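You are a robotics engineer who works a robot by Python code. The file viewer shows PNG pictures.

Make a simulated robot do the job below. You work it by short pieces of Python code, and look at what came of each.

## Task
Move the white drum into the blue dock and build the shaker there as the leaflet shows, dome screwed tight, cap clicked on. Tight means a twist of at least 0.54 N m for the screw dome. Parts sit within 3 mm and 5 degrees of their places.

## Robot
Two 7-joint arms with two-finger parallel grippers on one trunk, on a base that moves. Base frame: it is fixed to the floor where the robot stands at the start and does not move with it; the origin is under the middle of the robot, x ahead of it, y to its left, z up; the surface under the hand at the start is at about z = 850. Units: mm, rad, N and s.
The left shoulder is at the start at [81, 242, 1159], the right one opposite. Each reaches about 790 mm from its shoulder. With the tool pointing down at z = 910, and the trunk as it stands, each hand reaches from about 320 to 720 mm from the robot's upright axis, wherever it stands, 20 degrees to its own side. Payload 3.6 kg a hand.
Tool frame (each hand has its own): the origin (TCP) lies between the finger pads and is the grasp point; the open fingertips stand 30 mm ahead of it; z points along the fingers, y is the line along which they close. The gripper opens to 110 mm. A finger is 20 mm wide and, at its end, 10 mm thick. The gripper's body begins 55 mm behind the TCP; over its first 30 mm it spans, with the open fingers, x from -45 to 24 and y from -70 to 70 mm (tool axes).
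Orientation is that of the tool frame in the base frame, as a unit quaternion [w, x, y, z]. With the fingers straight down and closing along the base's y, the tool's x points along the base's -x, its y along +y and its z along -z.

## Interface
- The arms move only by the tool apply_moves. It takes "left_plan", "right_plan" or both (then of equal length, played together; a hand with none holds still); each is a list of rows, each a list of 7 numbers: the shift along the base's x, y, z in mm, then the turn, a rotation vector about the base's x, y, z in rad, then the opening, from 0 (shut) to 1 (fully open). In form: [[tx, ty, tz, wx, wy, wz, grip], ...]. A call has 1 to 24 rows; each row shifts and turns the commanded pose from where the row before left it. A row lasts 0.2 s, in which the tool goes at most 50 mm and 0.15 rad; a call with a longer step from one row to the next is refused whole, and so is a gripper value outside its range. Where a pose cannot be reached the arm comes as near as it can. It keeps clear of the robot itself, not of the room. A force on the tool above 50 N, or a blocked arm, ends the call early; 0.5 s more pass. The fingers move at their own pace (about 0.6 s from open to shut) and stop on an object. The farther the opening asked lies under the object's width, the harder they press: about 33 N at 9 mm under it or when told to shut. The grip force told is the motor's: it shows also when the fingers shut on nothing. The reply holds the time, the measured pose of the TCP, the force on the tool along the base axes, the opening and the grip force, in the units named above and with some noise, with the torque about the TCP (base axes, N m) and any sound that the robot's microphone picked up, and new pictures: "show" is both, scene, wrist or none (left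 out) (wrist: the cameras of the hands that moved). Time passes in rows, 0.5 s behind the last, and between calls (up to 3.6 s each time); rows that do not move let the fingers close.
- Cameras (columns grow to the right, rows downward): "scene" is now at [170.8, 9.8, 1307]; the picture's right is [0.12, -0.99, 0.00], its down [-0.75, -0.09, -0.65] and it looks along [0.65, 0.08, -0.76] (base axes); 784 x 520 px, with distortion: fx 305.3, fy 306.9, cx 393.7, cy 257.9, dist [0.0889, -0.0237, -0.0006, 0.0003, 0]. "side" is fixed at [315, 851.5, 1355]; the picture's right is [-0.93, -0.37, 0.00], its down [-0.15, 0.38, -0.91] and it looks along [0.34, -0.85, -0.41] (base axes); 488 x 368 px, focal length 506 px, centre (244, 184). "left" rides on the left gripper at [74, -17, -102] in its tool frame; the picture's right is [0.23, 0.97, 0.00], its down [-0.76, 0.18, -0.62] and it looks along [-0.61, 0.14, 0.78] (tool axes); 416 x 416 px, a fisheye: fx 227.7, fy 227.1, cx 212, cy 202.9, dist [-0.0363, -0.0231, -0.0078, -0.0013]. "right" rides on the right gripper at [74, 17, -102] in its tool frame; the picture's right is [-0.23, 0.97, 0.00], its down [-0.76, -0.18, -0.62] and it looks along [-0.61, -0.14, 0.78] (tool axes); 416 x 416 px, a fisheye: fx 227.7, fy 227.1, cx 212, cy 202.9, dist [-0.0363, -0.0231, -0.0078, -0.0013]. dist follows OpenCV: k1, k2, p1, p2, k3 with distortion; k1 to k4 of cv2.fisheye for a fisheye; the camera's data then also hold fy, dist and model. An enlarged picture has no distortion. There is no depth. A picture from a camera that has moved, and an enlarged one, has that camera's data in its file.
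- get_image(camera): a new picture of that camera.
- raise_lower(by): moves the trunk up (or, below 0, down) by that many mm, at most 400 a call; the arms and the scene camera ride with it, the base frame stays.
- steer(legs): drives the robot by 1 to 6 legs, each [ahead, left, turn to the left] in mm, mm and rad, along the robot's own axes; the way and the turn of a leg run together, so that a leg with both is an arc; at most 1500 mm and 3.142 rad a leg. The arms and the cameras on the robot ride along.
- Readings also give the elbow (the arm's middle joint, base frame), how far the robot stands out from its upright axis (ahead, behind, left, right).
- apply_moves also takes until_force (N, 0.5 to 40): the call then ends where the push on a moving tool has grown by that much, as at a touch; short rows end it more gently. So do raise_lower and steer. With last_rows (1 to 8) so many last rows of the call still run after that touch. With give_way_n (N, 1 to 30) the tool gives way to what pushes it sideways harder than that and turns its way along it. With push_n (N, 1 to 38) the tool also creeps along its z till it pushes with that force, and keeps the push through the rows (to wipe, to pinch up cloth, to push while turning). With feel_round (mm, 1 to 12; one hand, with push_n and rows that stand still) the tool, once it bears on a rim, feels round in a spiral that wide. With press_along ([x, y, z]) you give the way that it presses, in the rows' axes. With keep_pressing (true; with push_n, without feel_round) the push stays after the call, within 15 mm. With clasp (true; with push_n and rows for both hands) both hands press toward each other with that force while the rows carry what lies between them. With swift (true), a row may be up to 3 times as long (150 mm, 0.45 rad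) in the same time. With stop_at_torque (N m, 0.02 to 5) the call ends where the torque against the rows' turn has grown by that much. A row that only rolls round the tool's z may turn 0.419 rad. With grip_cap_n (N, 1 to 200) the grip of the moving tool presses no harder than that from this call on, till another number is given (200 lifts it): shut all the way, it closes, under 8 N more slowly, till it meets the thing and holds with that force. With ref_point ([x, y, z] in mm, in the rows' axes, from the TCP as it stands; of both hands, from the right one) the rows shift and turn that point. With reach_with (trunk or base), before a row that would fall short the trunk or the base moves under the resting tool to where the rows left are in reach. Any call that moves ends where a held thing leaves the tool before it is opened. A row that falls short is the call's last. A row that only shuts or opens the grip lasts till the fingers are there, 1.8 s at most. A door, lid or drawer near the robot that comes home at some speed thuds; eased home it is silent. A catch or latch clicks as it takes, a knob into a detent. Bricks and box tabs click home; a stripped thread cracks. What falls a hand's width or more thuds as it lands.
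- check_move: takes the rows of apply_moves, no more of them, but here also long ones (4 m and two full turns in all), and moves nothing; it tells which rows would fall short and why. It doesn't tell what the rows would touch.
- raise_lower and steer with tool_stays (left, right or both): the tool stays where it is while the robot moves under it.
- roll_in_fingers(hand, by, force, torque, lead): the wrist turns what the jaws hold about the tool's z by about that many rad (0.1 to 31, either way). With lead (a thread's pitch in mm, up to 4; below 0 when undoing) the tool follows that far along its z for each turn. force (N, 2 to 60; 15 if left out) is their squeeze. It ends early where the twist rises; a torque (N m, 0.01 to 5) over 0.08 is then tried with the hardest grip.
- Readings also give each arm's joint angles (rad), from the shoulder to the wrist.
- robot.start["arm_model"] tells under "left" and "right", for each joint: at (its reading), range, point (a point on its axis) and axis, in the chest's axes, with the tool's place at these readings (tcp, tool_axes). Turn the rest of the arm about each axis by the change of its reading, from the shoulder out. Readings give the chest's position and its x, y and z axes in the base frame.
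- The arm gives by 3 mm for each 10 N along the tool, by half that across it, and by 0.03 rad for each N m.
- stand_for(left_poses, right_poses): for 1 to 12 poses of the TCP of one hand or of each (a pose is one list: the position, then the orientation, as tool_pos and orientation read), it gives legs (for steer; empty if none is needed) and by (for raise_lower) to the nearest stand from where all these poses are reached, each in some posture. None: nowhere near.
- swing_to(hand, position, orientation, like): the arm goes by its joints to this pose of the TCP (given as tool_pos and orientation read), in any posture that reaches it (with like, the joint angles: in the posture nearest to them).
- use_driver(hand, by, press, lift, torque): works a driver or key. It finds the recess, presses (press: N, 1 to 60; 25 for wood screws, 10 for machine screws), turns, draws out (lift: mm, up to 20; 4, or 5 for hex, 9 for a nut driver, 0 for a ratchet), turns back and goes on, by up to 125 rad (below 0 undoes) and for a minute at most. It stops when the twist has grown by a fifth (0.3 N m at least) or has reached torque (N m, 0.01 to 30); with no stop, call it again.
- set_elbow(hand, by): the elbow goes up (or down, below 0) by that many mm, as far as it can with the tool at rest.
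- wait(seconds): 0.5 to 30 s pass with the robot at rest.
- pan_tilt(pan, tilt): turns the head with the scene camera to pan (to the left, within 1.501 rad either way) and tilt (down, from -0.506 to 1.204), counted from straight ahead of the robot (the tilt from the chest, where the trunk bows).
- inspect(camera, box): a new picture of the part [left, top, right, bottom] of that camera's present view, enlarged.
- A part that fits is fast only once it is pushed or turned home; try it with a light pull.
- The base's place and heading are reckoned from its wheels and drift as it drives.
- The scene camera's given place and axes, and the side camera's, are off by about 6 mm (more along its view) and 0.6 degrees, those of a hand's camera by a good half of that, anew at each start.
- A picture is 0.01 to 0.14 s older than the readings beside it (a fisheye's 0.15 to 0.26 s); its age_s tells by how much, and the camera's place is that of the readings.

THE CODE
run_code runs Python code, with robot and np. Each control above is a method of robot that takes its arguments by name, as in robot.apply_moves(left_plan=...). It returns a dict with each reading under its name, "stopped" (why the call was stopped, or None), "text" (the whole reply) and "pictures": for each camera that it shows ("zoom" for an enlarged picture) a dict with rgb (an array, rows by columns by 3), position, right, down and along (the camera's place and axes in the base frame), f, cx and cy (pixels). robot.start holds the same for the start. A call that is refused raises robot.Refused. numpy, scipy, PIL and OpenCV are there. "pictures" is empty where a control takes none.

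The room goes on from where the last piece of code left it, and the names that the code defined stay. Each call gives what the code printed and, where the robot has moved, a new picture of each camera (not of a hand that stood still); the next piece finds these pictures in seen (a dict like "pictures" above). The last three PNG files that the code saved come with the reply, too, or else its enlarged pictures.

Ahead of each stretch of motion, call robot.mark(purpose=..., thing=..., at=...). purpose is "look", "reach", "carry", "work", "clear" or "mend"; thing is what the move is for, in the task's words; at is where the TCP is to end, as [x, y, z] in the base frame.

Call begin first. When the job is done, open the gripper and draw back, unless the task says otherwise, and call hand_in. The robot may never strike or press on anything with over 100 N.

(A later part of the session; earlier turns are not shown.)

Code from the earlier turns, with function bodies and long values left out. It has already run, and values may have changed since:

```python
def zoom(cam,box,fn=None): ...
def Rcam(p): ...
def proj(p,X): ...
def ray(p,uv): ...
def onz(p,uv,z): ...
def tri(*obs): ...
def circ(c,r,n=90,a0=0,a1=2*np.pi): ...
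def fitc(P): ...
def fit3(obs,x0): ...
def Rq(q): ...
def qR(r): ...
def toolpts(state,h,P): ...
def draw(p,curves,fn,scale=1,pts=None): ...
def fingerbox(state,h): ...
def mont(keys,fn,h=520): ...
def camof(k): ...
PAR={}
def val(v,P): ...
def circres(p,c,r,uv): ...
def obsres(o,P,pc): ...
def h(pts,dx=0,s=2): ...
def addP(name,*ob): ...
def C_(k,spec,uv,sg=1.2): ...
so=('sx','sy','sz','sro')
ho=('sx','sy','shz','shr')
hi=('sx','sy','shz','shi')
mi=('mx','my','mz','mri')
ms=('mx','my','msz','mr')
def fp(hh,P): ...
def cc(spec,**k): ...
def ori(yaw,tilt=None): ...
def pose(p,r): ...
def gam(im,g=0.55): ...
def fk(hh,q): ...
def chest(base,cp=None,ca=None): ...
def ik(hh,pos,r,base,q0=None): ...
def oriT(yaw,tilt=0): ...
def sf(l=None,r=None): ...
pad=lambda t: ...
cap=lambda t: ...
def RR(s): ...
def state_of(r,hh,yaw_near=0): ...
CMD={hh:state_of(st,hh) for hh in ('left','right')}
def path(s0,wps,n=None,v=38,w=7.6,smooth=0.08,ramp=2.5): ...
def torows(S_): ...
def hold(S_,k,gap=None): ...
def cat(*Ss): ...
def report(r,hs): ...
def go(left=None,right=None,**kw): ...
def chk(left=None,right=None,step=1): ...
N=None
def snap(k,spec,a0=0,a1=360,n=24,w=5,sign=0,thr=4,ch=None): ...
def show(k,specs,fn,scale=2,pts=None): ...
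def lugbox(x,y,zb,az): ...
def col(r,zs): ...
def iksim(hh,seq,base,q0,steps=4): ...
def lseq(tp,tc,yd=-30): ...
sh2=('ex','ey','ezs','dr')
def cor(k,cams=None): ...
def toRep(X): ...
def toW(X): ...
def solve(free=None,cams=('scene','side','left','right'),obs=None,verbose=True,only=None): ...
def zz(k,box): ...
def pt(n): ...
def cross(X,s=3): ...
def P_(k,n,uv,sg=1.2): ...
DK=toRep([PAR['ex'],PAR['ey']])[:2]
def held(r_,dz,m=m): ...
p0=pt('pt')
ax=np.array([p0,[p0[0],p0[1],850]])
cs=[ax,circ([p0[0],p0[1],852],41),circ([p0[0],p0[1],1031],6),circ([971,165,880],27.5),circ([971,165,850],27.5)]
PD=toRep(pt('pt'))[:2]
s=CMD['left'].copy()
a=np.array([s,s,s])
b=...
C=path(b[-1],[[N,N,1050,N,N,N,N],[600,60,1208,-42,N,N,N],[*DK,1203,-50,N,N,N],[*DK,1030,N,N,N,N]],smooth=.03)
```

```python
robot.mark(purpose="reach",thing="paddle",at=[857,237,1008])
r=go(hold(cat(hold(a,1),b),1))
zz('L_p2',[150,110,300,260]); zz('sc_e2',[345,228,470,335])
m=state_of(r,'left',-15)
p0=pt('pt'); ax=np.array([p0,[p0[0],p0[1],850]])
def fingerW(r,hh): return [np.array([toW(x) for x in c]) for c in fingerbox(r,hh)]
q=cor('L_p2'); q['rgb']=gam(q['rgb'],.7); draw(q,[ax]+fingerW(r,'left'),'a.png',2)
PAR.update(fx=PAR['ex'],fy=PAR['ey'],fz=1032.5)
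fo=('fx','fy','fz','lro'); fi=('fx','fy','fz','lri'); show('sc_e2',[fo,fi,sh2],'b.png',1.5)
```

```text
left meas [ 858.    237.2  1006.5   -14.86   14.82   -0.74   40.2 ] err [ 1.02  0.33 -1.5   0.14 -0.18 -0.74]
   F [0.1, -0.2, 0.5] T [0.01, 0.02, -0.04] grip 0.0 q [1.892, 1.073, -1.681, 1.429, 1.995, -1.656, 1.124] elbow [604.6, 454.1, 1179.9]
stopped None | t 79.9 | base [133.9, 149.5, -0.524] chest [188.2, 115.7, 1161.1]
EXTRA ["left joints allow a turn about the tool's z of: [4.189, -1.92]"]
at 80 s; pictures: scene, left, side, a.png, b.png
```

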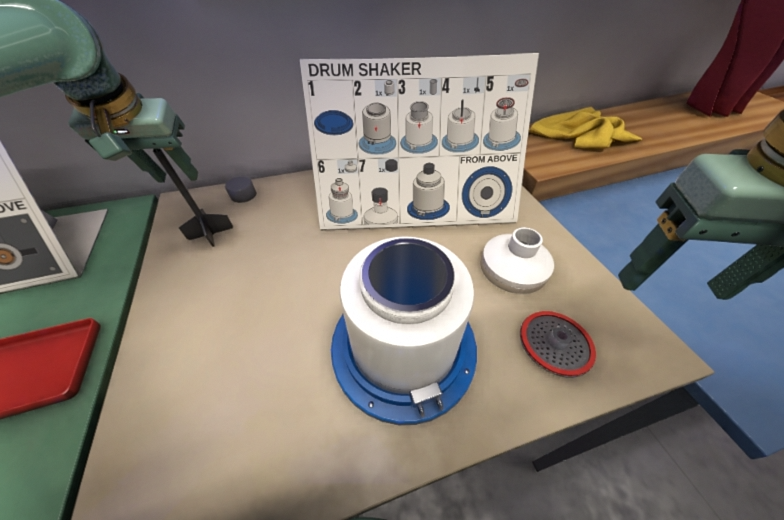

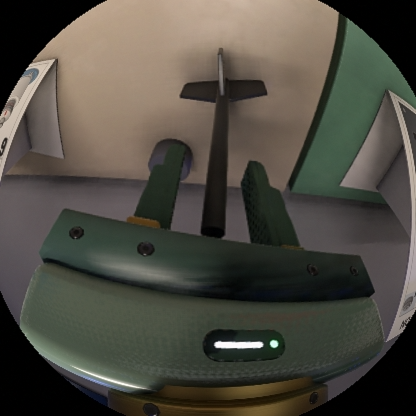

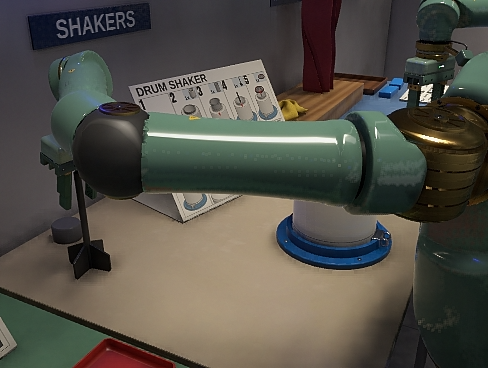

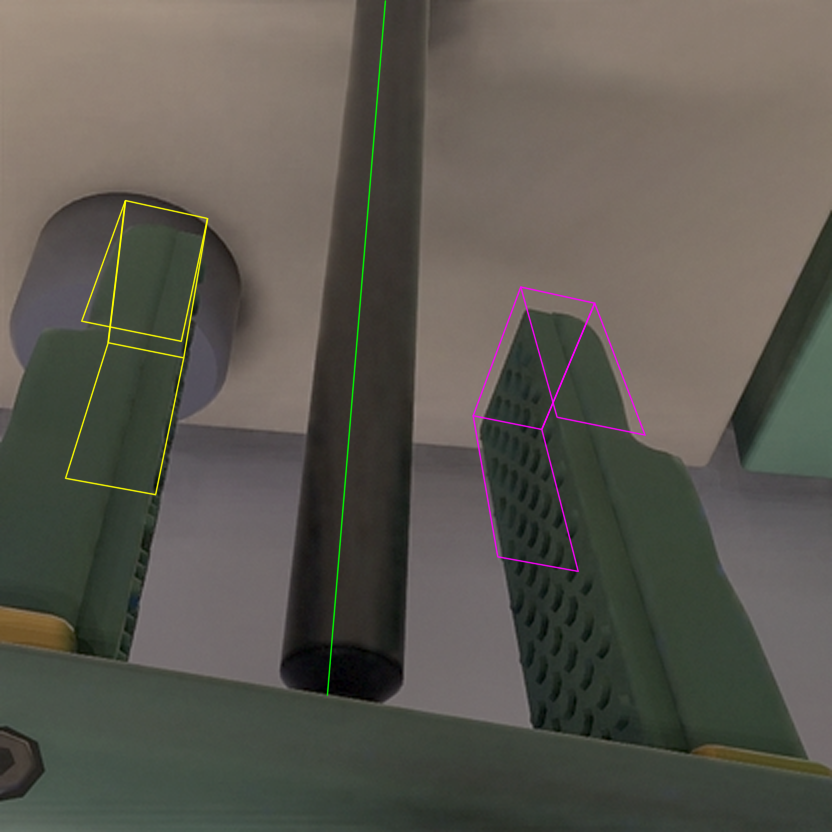

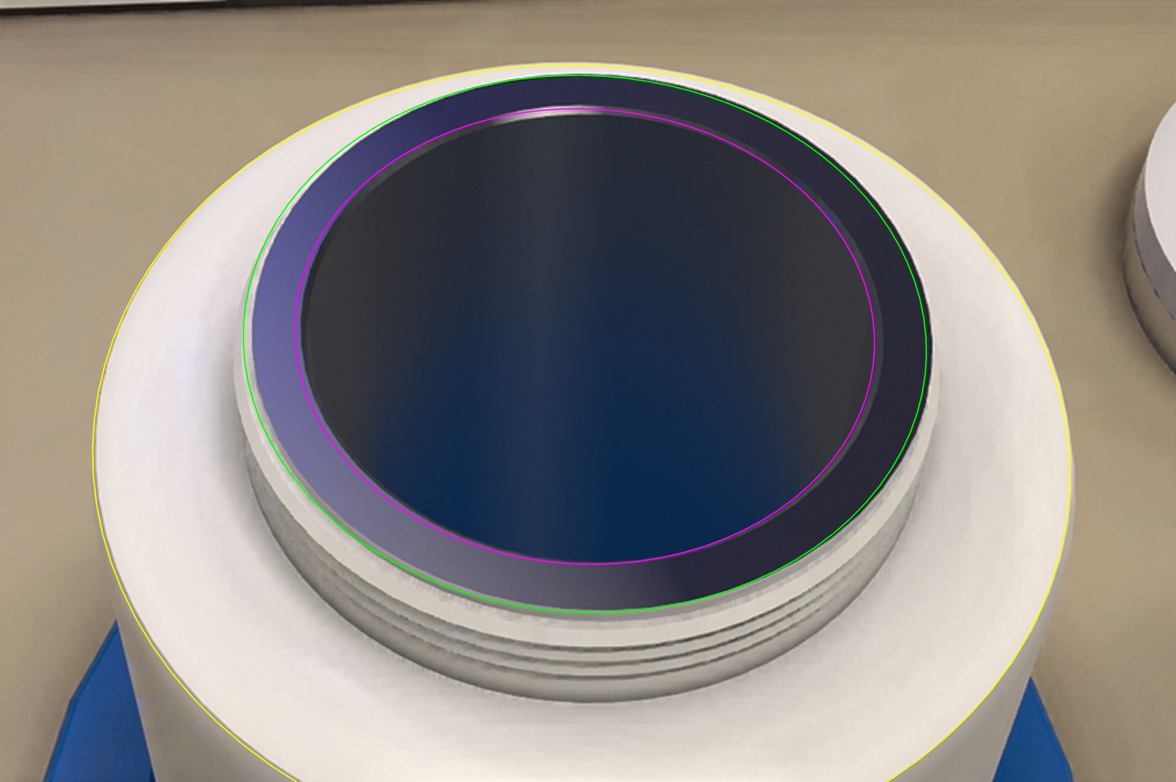

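```python
s=CMD['left'].copy()
a=np.array([s]*6); a[1:,6]=[26,16,0,0,0]; a[1:,5]+=[.35,.65,.65,.65,.65]; a[1:,1]+=[.2,.4,.4,.4,.4]
r=go(a)
mg=state_of(r,'left',-15)
zz('L_p3',[160,35,290,245]); zz('sd_p3',[40,160,125,290]); zz('sc_p3',[140,135,270,255])
cs=[ax,circ([p0[0],p0[1],853],42.3)]
for k,fn,s_ in (('sc_p3','a.png',1.3),('L_p3','b.png',2),('sd_p3','c.png',2)):
    q=cor(k); q['rgb']=gam(q['rgb'],.7); draw(q,cs,fn,s_)
```

```text
left meas [ 858.9   237.6  1007.1   -14.63   14.9     0.29   11.2 ] err [ 1.92  0.33 -0.9   0.37 -0.1  -0.36]
   F [0.0, 0.8, 0.9] T [-0.04, 0.03, 0.01] grip 32.9 q [1.897, 1.07, -1.686, 1.435, 1.986, -1.67, 1.147] elbow [605.4, 452.7, 1180.5]
stopped None | t 81.1 | base [133.9, 149.5, -0.524] chest [188.0, 115.7, 1161.1]
EXTRA ["left joints allow a turn about the tool's z of: [4.189, -1.92]"]
at 81 s; pictures: scene, left, side, a.png, b.png, c.png
```

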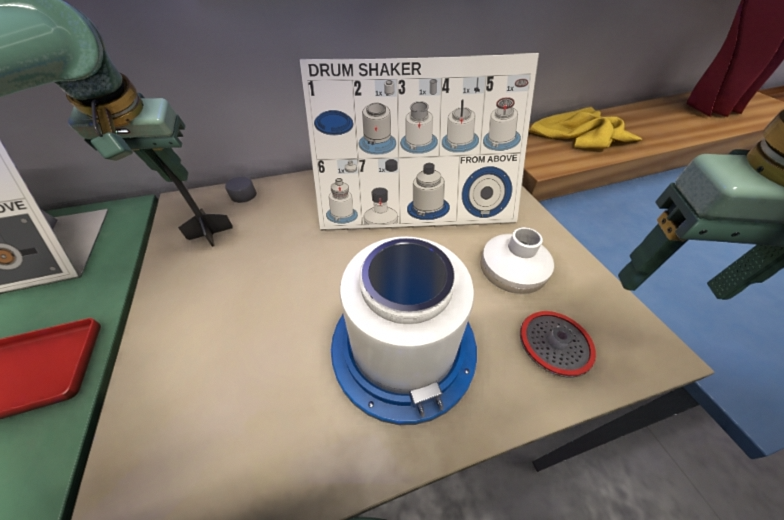

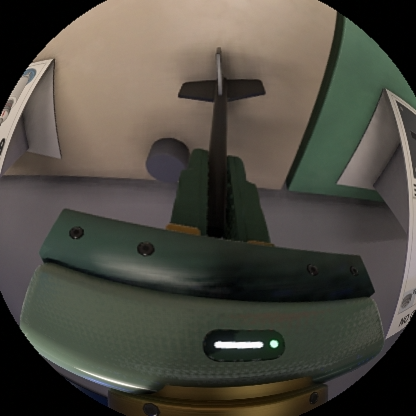

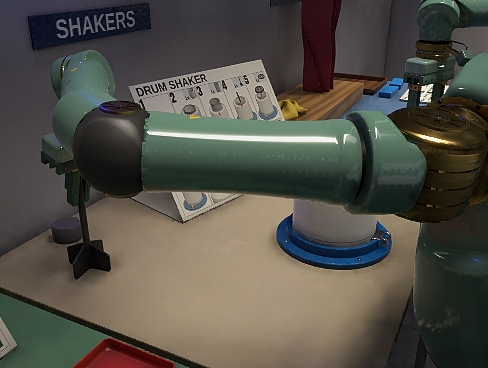

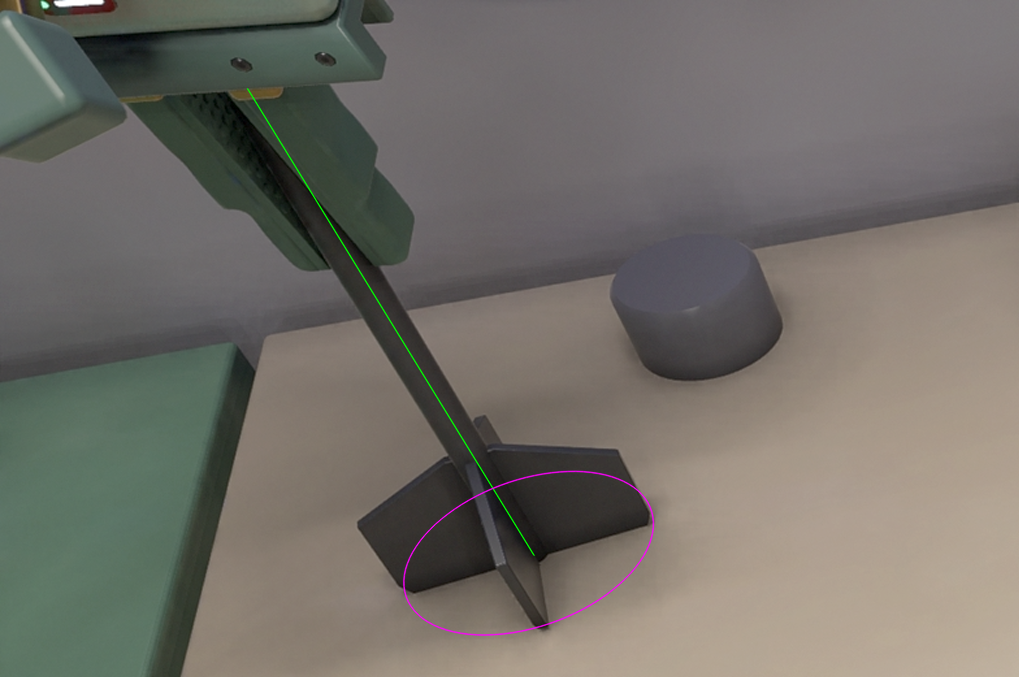

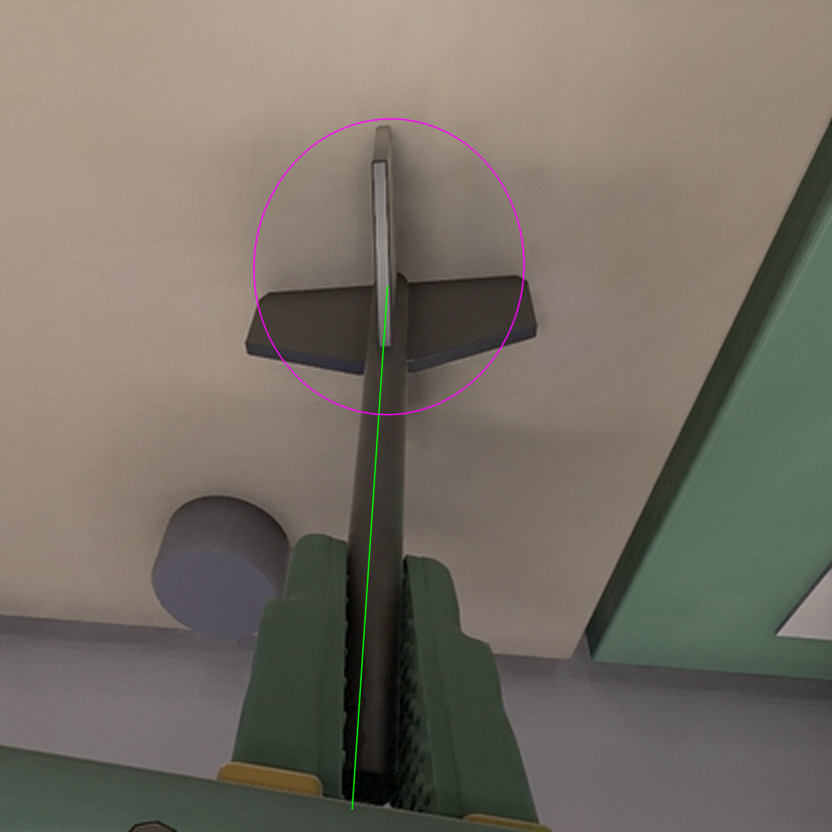

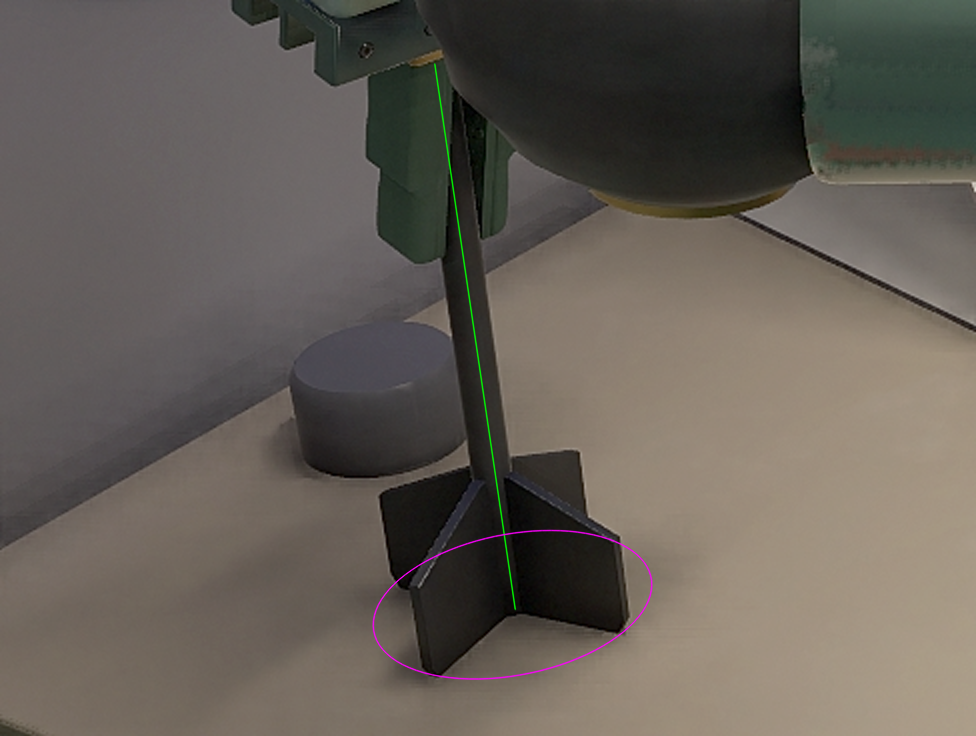

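```python
o3=[('c','sc_e2',fo,h([(252,335),(932,352),(580,74),(600,610)],0,1.5),1.0)]
solve(['fx','fy'],cams=(),obs=o3)
LC=toRep([PAR['fx'],PAR['fy']])[:2]; print(LC)
robot.mark(purpose="carry",thing="paddle",at=[480,-29,1032])
tgt=LC+[1.0,-1.15]-[1.0,0.3]
C=path(CMD['left'],[[N,N,1055,N,N,N,N],[615,70,1210,-41,N,N,N],[*tgt,1202,-50,N,0.3,N]],n=20,smooth=.05)
print(np.c_[C[:,:4],np.linalg.norm(C[:,:2]-DK,axis=1)][10:])
r=go(hold(C,2))
zz('sc_p4',[345,215,470,330]); zz('L_p4',[160,20,285,140])
def heldpts(Xrep,mg,m):
    return np.array([toW(x) for x in (RR(m)*RR(mg).inv()).apply(np.array(Xrep)-mg[:3])+m[:3]])
m=state_of(r,'left',-50); PB=np.array([857.2,237.3,850])
cs=[cc(fi),heldpts(circ(PB+[0,0,3],42.3),mg,m),heldpts([PB,PB+[0,0,150]],mg,m)]
print(toRep(heldpts([PB],mg,m)[0]))
for k,fn,s_ in (('sc_p4','a.png',1.6),('L_p4','b.png',2.5)):
    q=cor(k); q['rgb']=gam(q['rgb'],.6); draw(q,cs,fn,s_)
```

```text
fx=481.62±0.2, fy=-26.81±0.2
[479.02 -28.39]
[[ 691.52  122.9  1160.98  -32.78  260.01]
 [ 668.72  107.13 1175.57  -35.23  232.29]
 [ 645.86   91.31 1189.83  -37.66  204.49]
 [ 622.63   75.05 1201.59  -39.97  176.14]
 [ 598.46   57.74 1207.15  -41.98  146.41]
 [ 573.49   39.51 1207.4   -43.74  115.49]
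 [ 548.28   21.01 1206.07  -45.42   84.23]
 [ 523.05    2.49 1204.59  -47.09   52.95]
 [ 499.11  -15.09 1203.18  -48.67   23.29]
 [ 484.02  -26.17 1202.29  -49.67    4.93]
 [ 479.02  -29.84 1202.    -50.      2.67]]
left meas [ 479.8   -29.2  1201.8   -49.62   14.66    0.07   11.2 ] err [ 0.78  0.64 -0.2   0.38 -0.34 -0.23]
   F [0.6, -0.2, -0.5] T [0.02, 0.01, 0.03] grip 32.8 q [2.464, 0.351, -1.562, 1.868, 2.634, -1.838, 1.775] elbow [563.8, 270.8, 1353.6]
stopped None | t 85.8 | base [133.9, 149.5, -0.524] chest [189.0, 115.9, 1158.3]
EXTRA ["left joints allow a turn about the tool's z of: [5.411, -1.745]"]
[ 477.35  -28.35 1044.71]
at 86 s; pictures: scene, left, side, a.png, b.png
```

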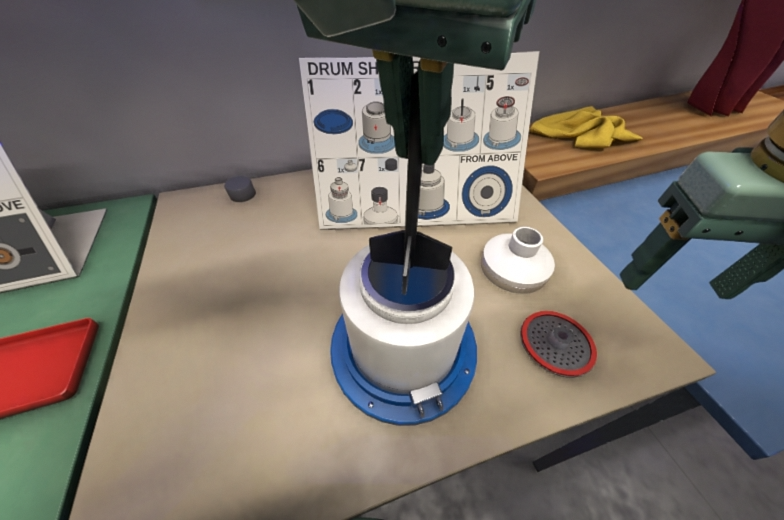

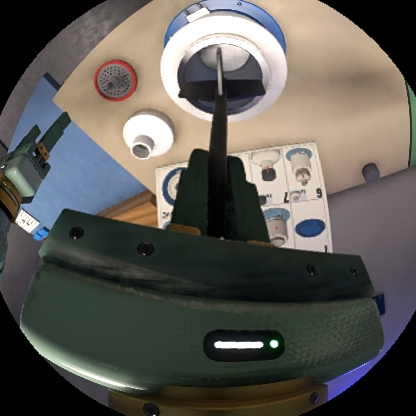

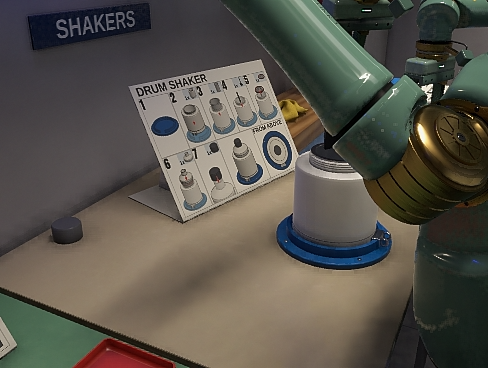

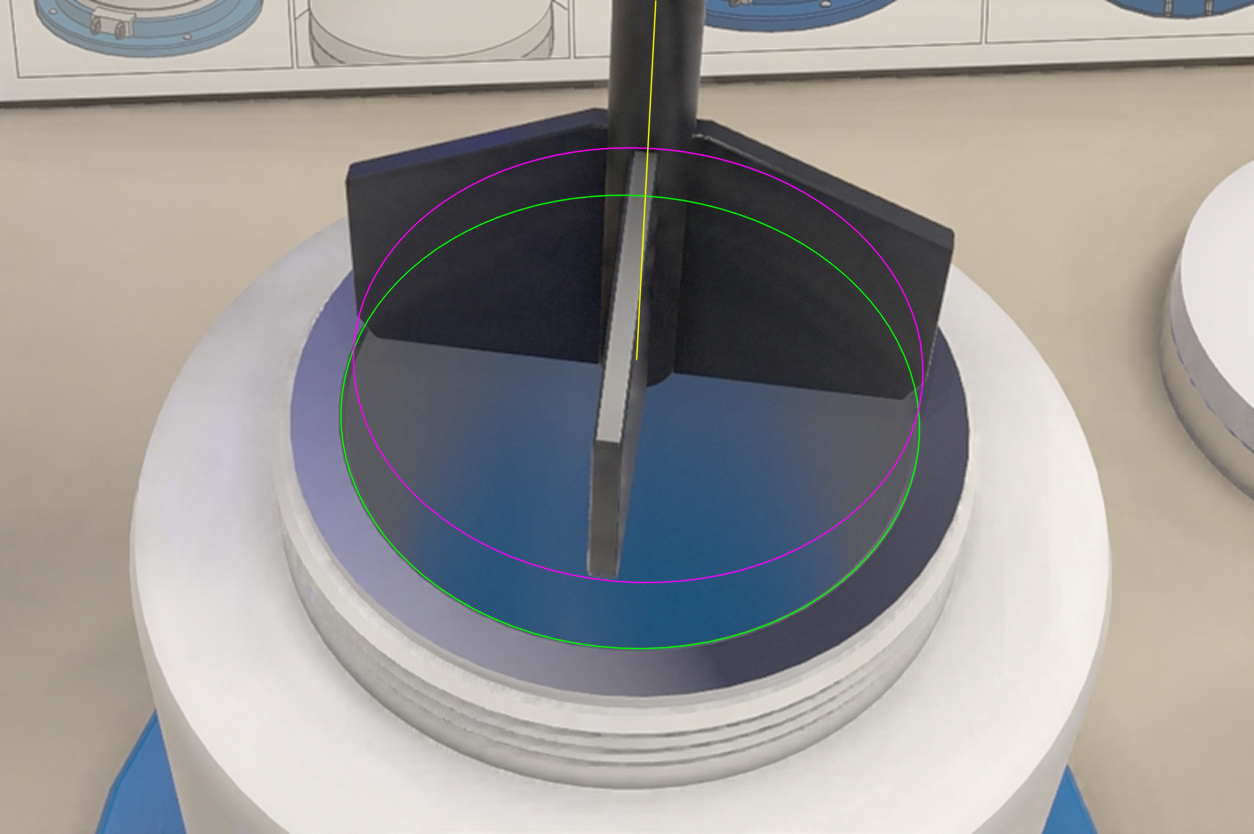

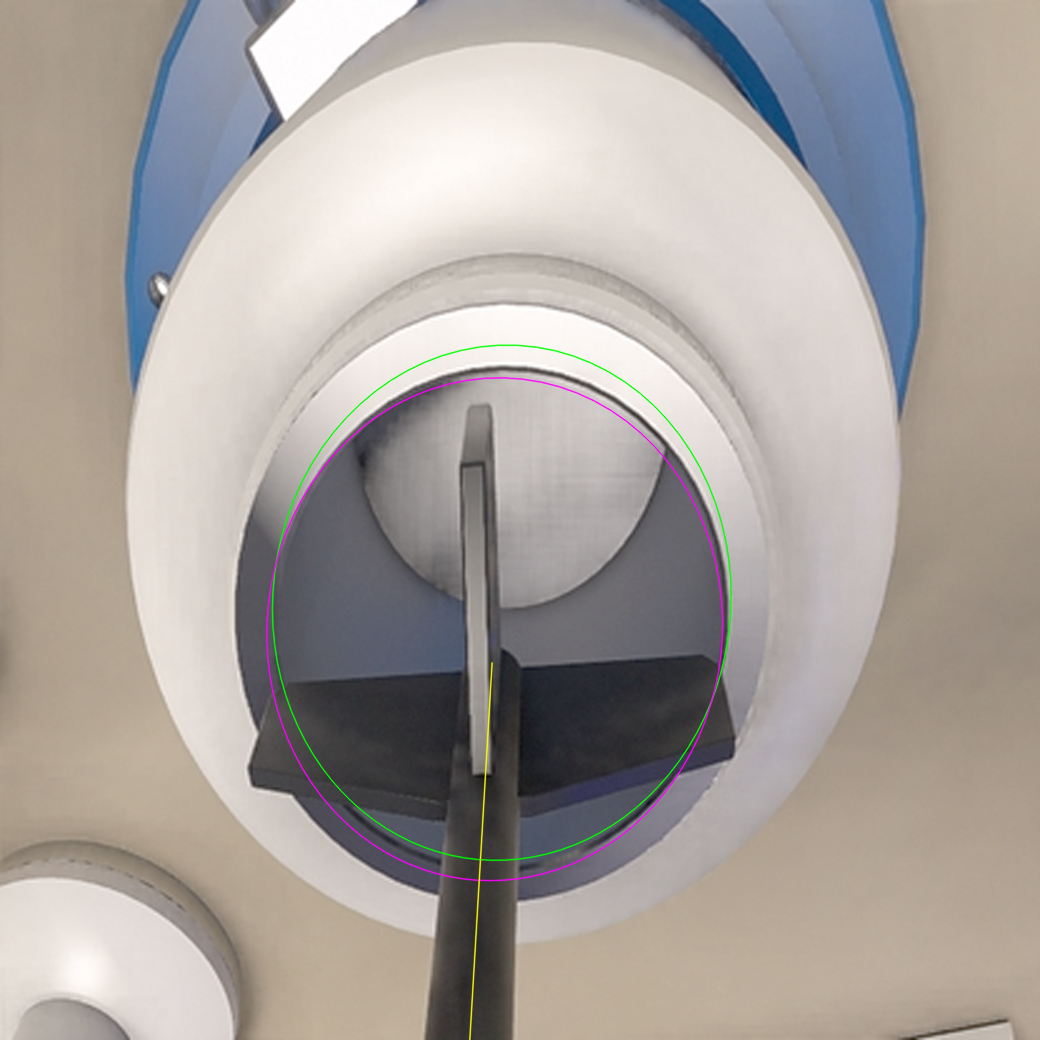

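```python
s=CMD['left']
C=path(s,[[s[0]+.7,s[1]+.3,1196,N,s[4]+.25,s[5]+.22,N],[N,N,1027,N,N,N,N]],n=22,ramp=1.5,smooth=.01)
r=go(hold(C,2),until_force=7)
```

```text
left meas [ 479.6   -29.1  1038.6   -49.62   14.66    0.07   11.2 ] err [-0.12  0.44 11.6   0.38 -0.59 -0.45]
   F [0.5, 0.7, -0.3] T [-0.03, -0.02, 0.04] grip 32.6 q [2.154, 0.346, -1.719, 2.143, 2.107, -1.585, 1.92] elbow [609.8, 244.8, 1272.1]
stopped stopped in row 21 (left hand): the force on the tool changed by as much as was asked; the commanded pose now lies on the row's line, as far along as the tool got | t 93.3 | base [133.9, 149.4, -0.524] chest [188.8, 116.1, 1158.2]
EXTRA ["left joints allow a turn about the tool's z of: [5.585, -2.094]", "stopped in row 21 (left hand): the force on the tool changed by as much as was asked; the commanded pose now lies on the row's line, as far along as the tool got"]
at 93 s; pictures: scene, left, side
```

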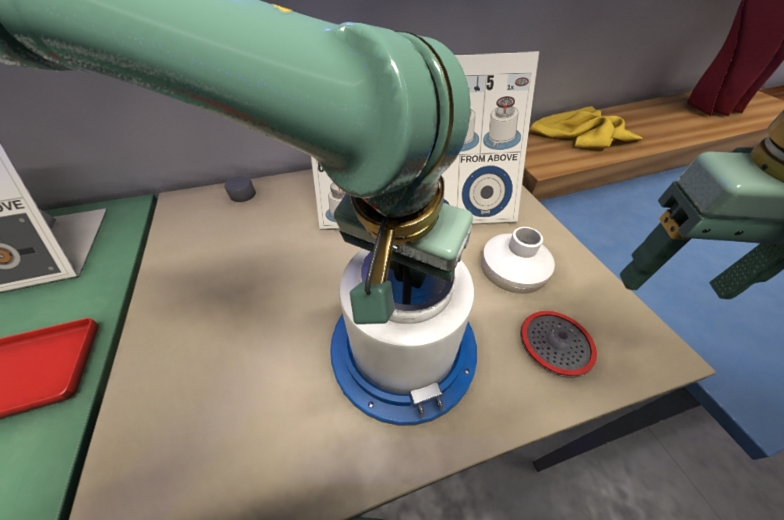

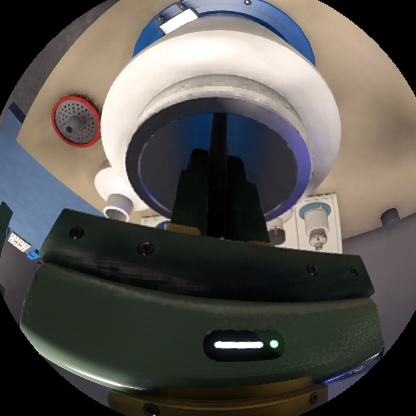

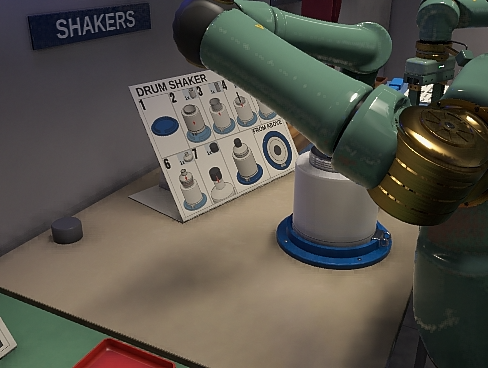

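```python
for z in (852,855,858,861,864):
    print(z,fitc(onz(cor('L_l1'),h([(398,455),(551,300),(256,345),(300,415),(490,425),(533,370)]),z)))
for z in (874,878,882,886):
    print(z,fitc(onz(cor('L_p4'),h([(510,608),(665,452),(365,480),(410,568),(610,565),(648,515)],0,2.5),z)))
print(PAR['lx'],PAR['ly'])
```

```text
852 (np.float64(725.2078329981175), np.float64(158.98848291629383), np.float64(44.05056581542122), np.float64(0.27810226935857324))
855 (np.float64(724.5345067071266), np.float64(159.14544301242427), np.float64(43.65534801950104), np.float64(0.2756071602969781))
858 (np.float64(723.8611804161342), np.float64(159.30240310855493), np.float64(43.26013022359127), np.float64(0.27311205123540483))
861 (np.float64(723.187854125139), np.float64(159.45936320468468), np.float64(42.86491242767513), np.float64(0.27061694217380877))
864 (np.float64(722.5145278341488), np.float64(159.61632330081625), np.float64(42.46969463175921), np.float64(0.26812183311223825))
874 (np.float64(486.24935627204815), np.float64(-29.62439960368829), np.float64(44.45195587138245), np.float64(0.5064166417023583))
878 (np.float64(485.4860552791269), np.float64(-29.03382373021259), np.float64(44.01428515435996), np.float64(0.5014305003652598))
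882 (np.float64(484.722754286202), np.float64(-28.44324785673689), np.float64(43.57661443733757), np.float64(0.49644435902811795))
886 (np.float64(483.95945329328157), np.float64(-27.85267198326619), np.float64(43.13894372031243), np.float64(0.4914582176910012))
720.9028854767773 158.75144602642484
at 93 s; pictures: none, as the robot has not moved
```

```python
PAR.update(cx=970.,cy=165.,cr=28.5,cz=882.,crt=26.)
cb=('cx','cy','tz','cr'); ct=('cx','cy','cz','crt')
oc=[('c','sc_p3',cb,h([(690,380),(782,325),(650,365),(750,364)],0,1.3),1.0),('c','sd_p3',cb,h([(360,477),(305,458),(430,466)]),1.0),('c','L_p3',cb,h([(215,496),(175,510),(270,520)]),1.0),
    ('c','sd_p3',ct,h([(295,368),(370,392),(400,322),(335,333)]),1.5),('c','sc_p3',ct,h([(700,235),(690,308),(614,285),(750,262)],0,1.3),1.5)]
solve(['cx','cy','cr','cz','crt'],cams=(),obs=oc)
C_('R_s1',hi,h([(359,530),(450,526),(408,480),(402,574)]),1.5); C_('R_s1',so,h([(73,480),(718,440),(415,119),(375,793)]),1.5)
C_('sc_r1',so,snap('sc_r1',so,0,360,10,w=3,ch=[1,-.5,-.5],sign=-1),1.0); C_('sc_r1',ms,snap('sc_r1',ms,0,360,10,w=3),1.2); C_('sc_r1',mi,snap('sc_r1',mi,0,360,8,w=3),1.2)
solve(only=('o','s','m','e','pt'))
CP=toRep([PAR['cx'],PAR['cy']])[:2]; ST=toRep([PAR['sx'],PAR['sy']])[:2]; DM=toRep([PAR['mx'],PAR['my']])[:2]; DK=toRep([PAR['ex'],PAR['ey']])[:2]
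print(CP,ST,DM,DK)
CMD['left'][2]=1038.6
s=CMD['left'].copy(); a=np.array([s]*4); a[1:,2]-=1.2; a[1:,6]=[18,30,38]
yc=-10; d=np.array([np.cos(np.radians(yc)),np.sin(np.radians(yc))]); CG=np.r_[CP-10*d,887]
b=path(a[-1],[[s[0]-8,s[1]+9,1135,N,N,N,N],[800,140,1100,-20,27,0,84],[*(CG[:2]-22*d),950,yc,30,0,84]],n=20,smooth=.04)
print(b[:7]); chk(cat(a,b,path(b[-1],[[*CG,N,N,N,N]])))
B=path(CMD['right'],[[*ST,950,-30,0,0,46],[*ST,888,-30,0,0,46]],n=12); chk(right=B)
```

```text
cx=969.54±0.5, cy=164.91±0.3, cr=27.41±0.3, cz=881.62±0.5, crt=25.92±0.4
sAx=416.48±0.6, sAy=51.66±0.5, sAz=861.04±0.8, sBx=404.24±0.7, sBy=-90.63±0.5, sBz=861.86±1.0, ptx=860.00±1.1, pty=238.16±0.8, ptz=1036.42±0.8, sx=393.12±0.7, sy=-243.22±0.6, sz=860.06±0.9, sro=51.31±0.1, shz=876.87±0.9, shr=12.98±0.2, shi=6.93±0.1, mx=542.82±1.0, my=-281.60±0.8, mz=930.72±1.0, mri=19.97±0.2, msz=877.76±1.1, mr=60.42±0.2, ex=481.80±0.6, ey=-25.64±0.4, ezi=1027.33±0.5, ezs=1008.90±0.5, ox=2.76±0.4, oy=1.39±0.3, oth=-0.02±0.0
scene [0.65 2.46 0.24] [ 0.42 -0.14 -0.1 ]
side [-2.36  1.57  6.61] [ 0.1  -0.11  0.12]
left [-2.49  1.08  3.52] [-0.23  0.08 -0.17]
right [1.54 0.64 0.48] [0.18 0.24 0.14]
  high c sc_drum ('dx', 'dy', 'dzs', 'dr') 2.1
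[966.73 163.64] [ 390.42 -244.65] [ 540.13 -282.98] [479.05 -27.04]
[[ 479.72  -29.54 1037.4   -50.     15.25    0.52   38.  ]
 [ 479.1   -28.83 1045.07  -50.     15.25    0.52   38.  ]
 [ 477.27  -26.71 1067.87  -50.     15.25    0.52   38.01]
 [ 475.83  -22.84 1102.28  -49.87   15.3     0.52   38.2 ]
 [ 485.37  -14.85 1126.14  -48.81   15.72    0.5    39.83]
 [ 512.73   -0.55 1130.14  -46.26   16.72    0.46   43.74]
 [ 546.46   16.01 1127.03  -43.17   17.93    0.4    48.47]]
every row is in reach
every row is in reach
at 93 s; pictures: scene, side
```

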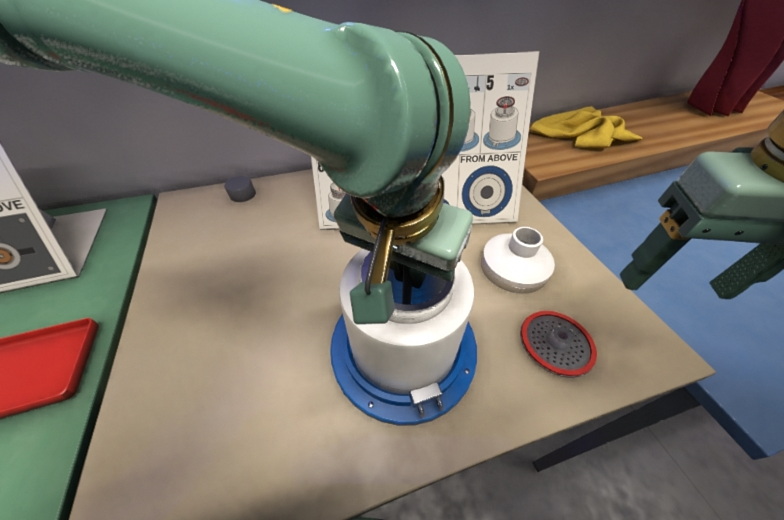

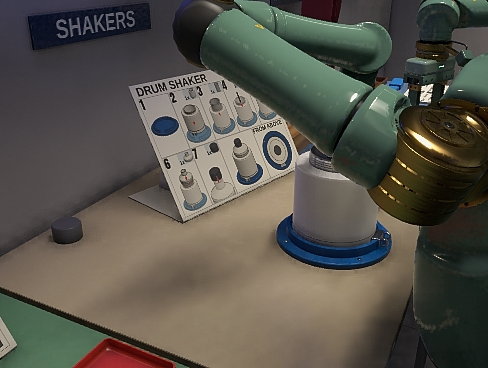

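```python
robot.mark(purpose="reach",thing="strainer (right hand); the left leaves the paddle for the cap",at=[390.4,-244.6,888])
B=path(CMD['right'],[[*ST,950,-30,0,0,46],[*ST,889,-30,0,0,46]],n=14)
B=cat(hold(B[:1],7),B)
r=go(hold(cat(a,b),1),B)
zz('R_s2',[130,70,290,225]); zz('sc_e5',[355,215,465,320]); zz('L_c1',[150,70,290,200]); zz('sd_e5',[295,115,385,185])
draw(cor('R_s2'),[cc(so),cc(ho),cc(hi)]+fingerW(r,'right'),'a.png',2)
PAR.update(qx=PAR['fx'],qy=PAR['fy'],qz=1066.)
draw(cor('sc_e5'),[cc(fo),np.array([pt('q'),pt('q')-[0,0,100]]),circ(pt('q')-[0,0,3.5],6.2)],'b.png',1.5)
draw(cor('L_c1'),[cc(cb),cc(ct)],'c.png',2)
```

```text
left meas [937.3  172.2  947.7   -9.64  29.43  -0.31  83.2 ] err [ 2.08  3.   -2.3   0.36 -0.57 -0.31]
   F [-0.4, -0.2, 0.3] T [-0.02, -0.01, -0.03] grip 0.1 q [1.737, 0.827, -1.709, 1.145, 1.609, -1.229, 1.127] elbow [630.0, 377.5, 1148.5]
right meas [ 390.5  -245.2   889.7   -29.91    0.22    0.06   46.3 ] err [ 0.08 -0.55  0.7   0.09  0.22  0.06]
   F [-0.3, 0.8, -0.2] T [0.0, 0.03, 0.01] grip 0.1 q [1.847, 0.869, -1.958, 2.122, -2.126, 1.511, -2.327] elbow [165.6, -404.9, 1168.3]
stopped None | t 98.4 | base [133.9, 149.5, -0.524] chest [187.9, 116.1, 1159.9]
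EXTRA ["left joints allow a turn about the tool's z of: [4.014, -1.745]", "right joints allow a turn about the tool's z of: [5.934, -0.698]"]
at 98 s; pictures: scene, right, left, side, a.png, b.png, c.png
```

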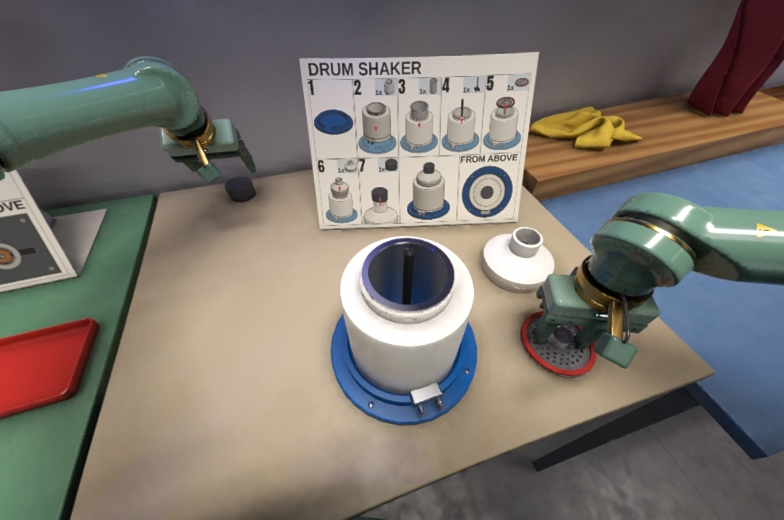

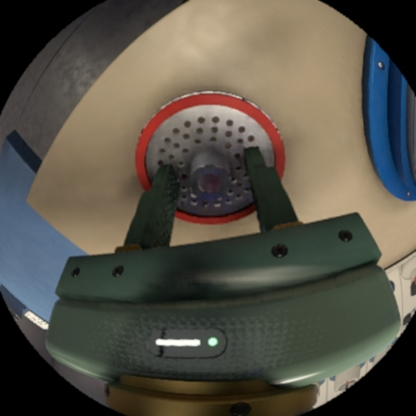

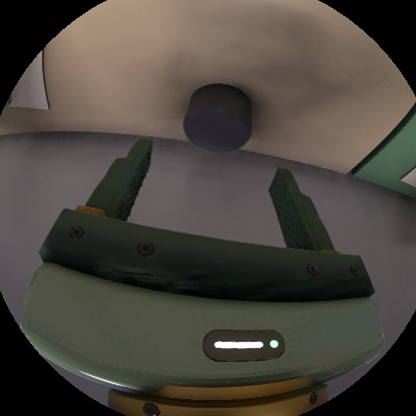

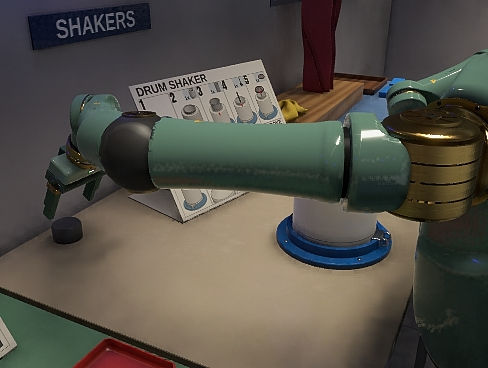

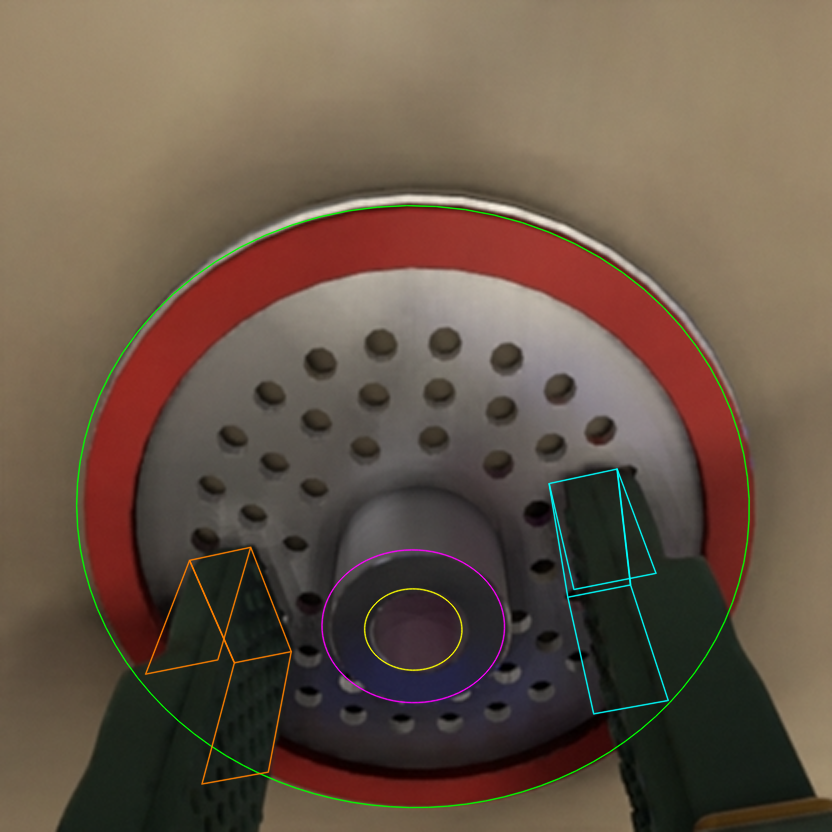

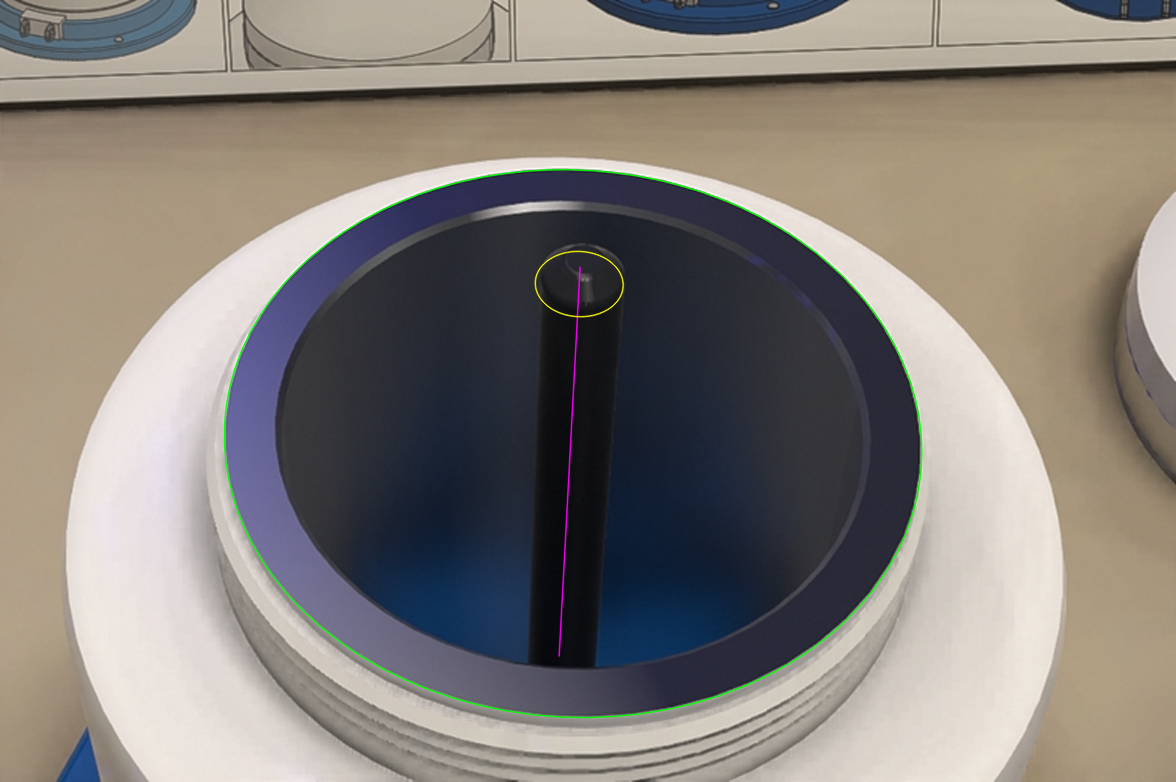

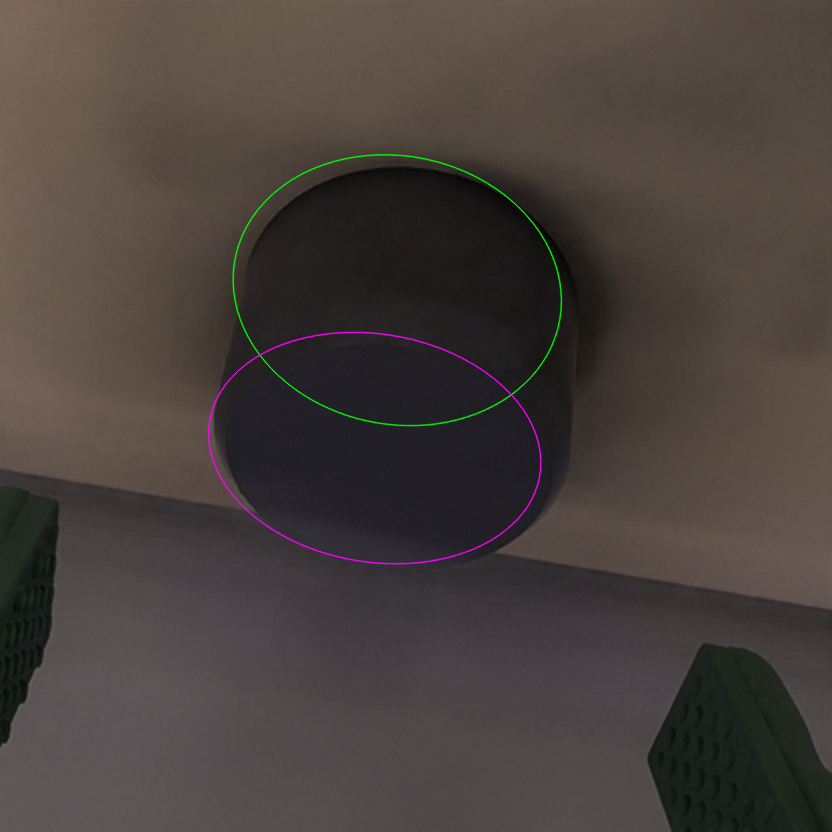

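```python
s=CMD['right'].copy(); a=np.array([s]*5); a[1:,6]=[34,22,10,10]; a[1:,2]-=1.2
r=go(right=a)
sg=state_of(r,'right',-30)
if 22<r['right_finger_gap']<28:
    robot.mark(purpose="carry",thing="strainer",at=[479.3,-28.6,1072])
    SH=np.array([479.3,-28.6])
    C=path(CMD['right'],[[N,N,950,N,N,N,N],[415,-175,1120,N,N,N,N],[*SH,1115,N,N,N,N]],n=16,smooth=.05)
    print(np.c_[C[:,:3],np.linalg.norm(C[:,:2]-DK,axis=1)][5:])
    r=go(right=hold(C,2))
    zz('R_s3',[130,70,290,225]); zz('sc_s3',[345,160,475,320])
    m=state_of(r,'right',-30)
    cs=[heldpts(circ([sg[0],sg[1],860],51.3),sg,m),heldpts(circ([sg[0],sg[1],876.9],6.9),sg,m),cc(fo),cc(sh2),circ(pt('q')-[0,0,3.5],6.2)]
    for k,fn,s_ in (('sc_s3','a.png',1.8),('R_s3','b.png',2.5)):
        q=cor(k); q['rgb']=gam(q['rgb'],.7); draw(q,cs,fn,s_)
```

```text
right meas [ 390.6  -243.8   889.5   -29.91    0.11    0.03   25.  ] err [0.18 0.85 1.7  0.09 0.11 0.03]
   F [-0.4, -0.1, 4.3] T [-0.06, 0.06, 0.0] grip 32.3 q [1.843, 0.869, -1.958, 2.117, -2.126, 1.51, -2.328] elbow [165.6, -404.9, 1168.3]
stopped None | t 99.5 | base [133.9, 149.5, -0.524] chest [187.8, 116.3, 1159.9]
EXTRA ["right joints allow a turn about the tool's z of: [5.934, -0.698]"]
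[[ 397.21 -225.42  996.89  214.6 ]
 [ 401.2  -214.09 1024.58  202.6 ]
 [ 405.21 -202.75 1052.26  190.6 ]
 [ 409.24 -191.35 1079.84  178.52]
 [ 414.05 -178.39 1104.69  164.72]
 [ 422.35 -158.44 1117.24  143.11]
 [ 433.87 -132.04 1118.46  114.31]
 [ 445.98 -104.46 1117.59   84.18]
 [ 458.12  -76.83 1116.65   54.01]
 [ 469.63  -50.61 1115.75   25.38]
 [ 476.89  -34.08 1115.19    7.36]
 [ 479.3   -28.6  1115.      1.58]]
right meas [ 479.9   -29.8  1115.9   -29.91    0.11    0.03   25.  ] err [ 0.6  -1.2   0.9   0.09  0.11  0.03]
   F [0.3, 0.0, -1.5] T [0.02, 0.0, 0.01] grip 31.9 q [2.217, 0.18, -1.587, 1.759, -1.709, 1.885, -2.175] elbow [313.9, -265.7, 1299.1]
stopped None | t 103.6 | base [133.9, 149.5, -0.524] chest [188.1, 116.2, 1159.9]
EXTRA ["right joints allow a turn about the tool's z of: [5.585, -0.698]"]
at 104 s; pictures: scene, right, side, a.png, b.png
```

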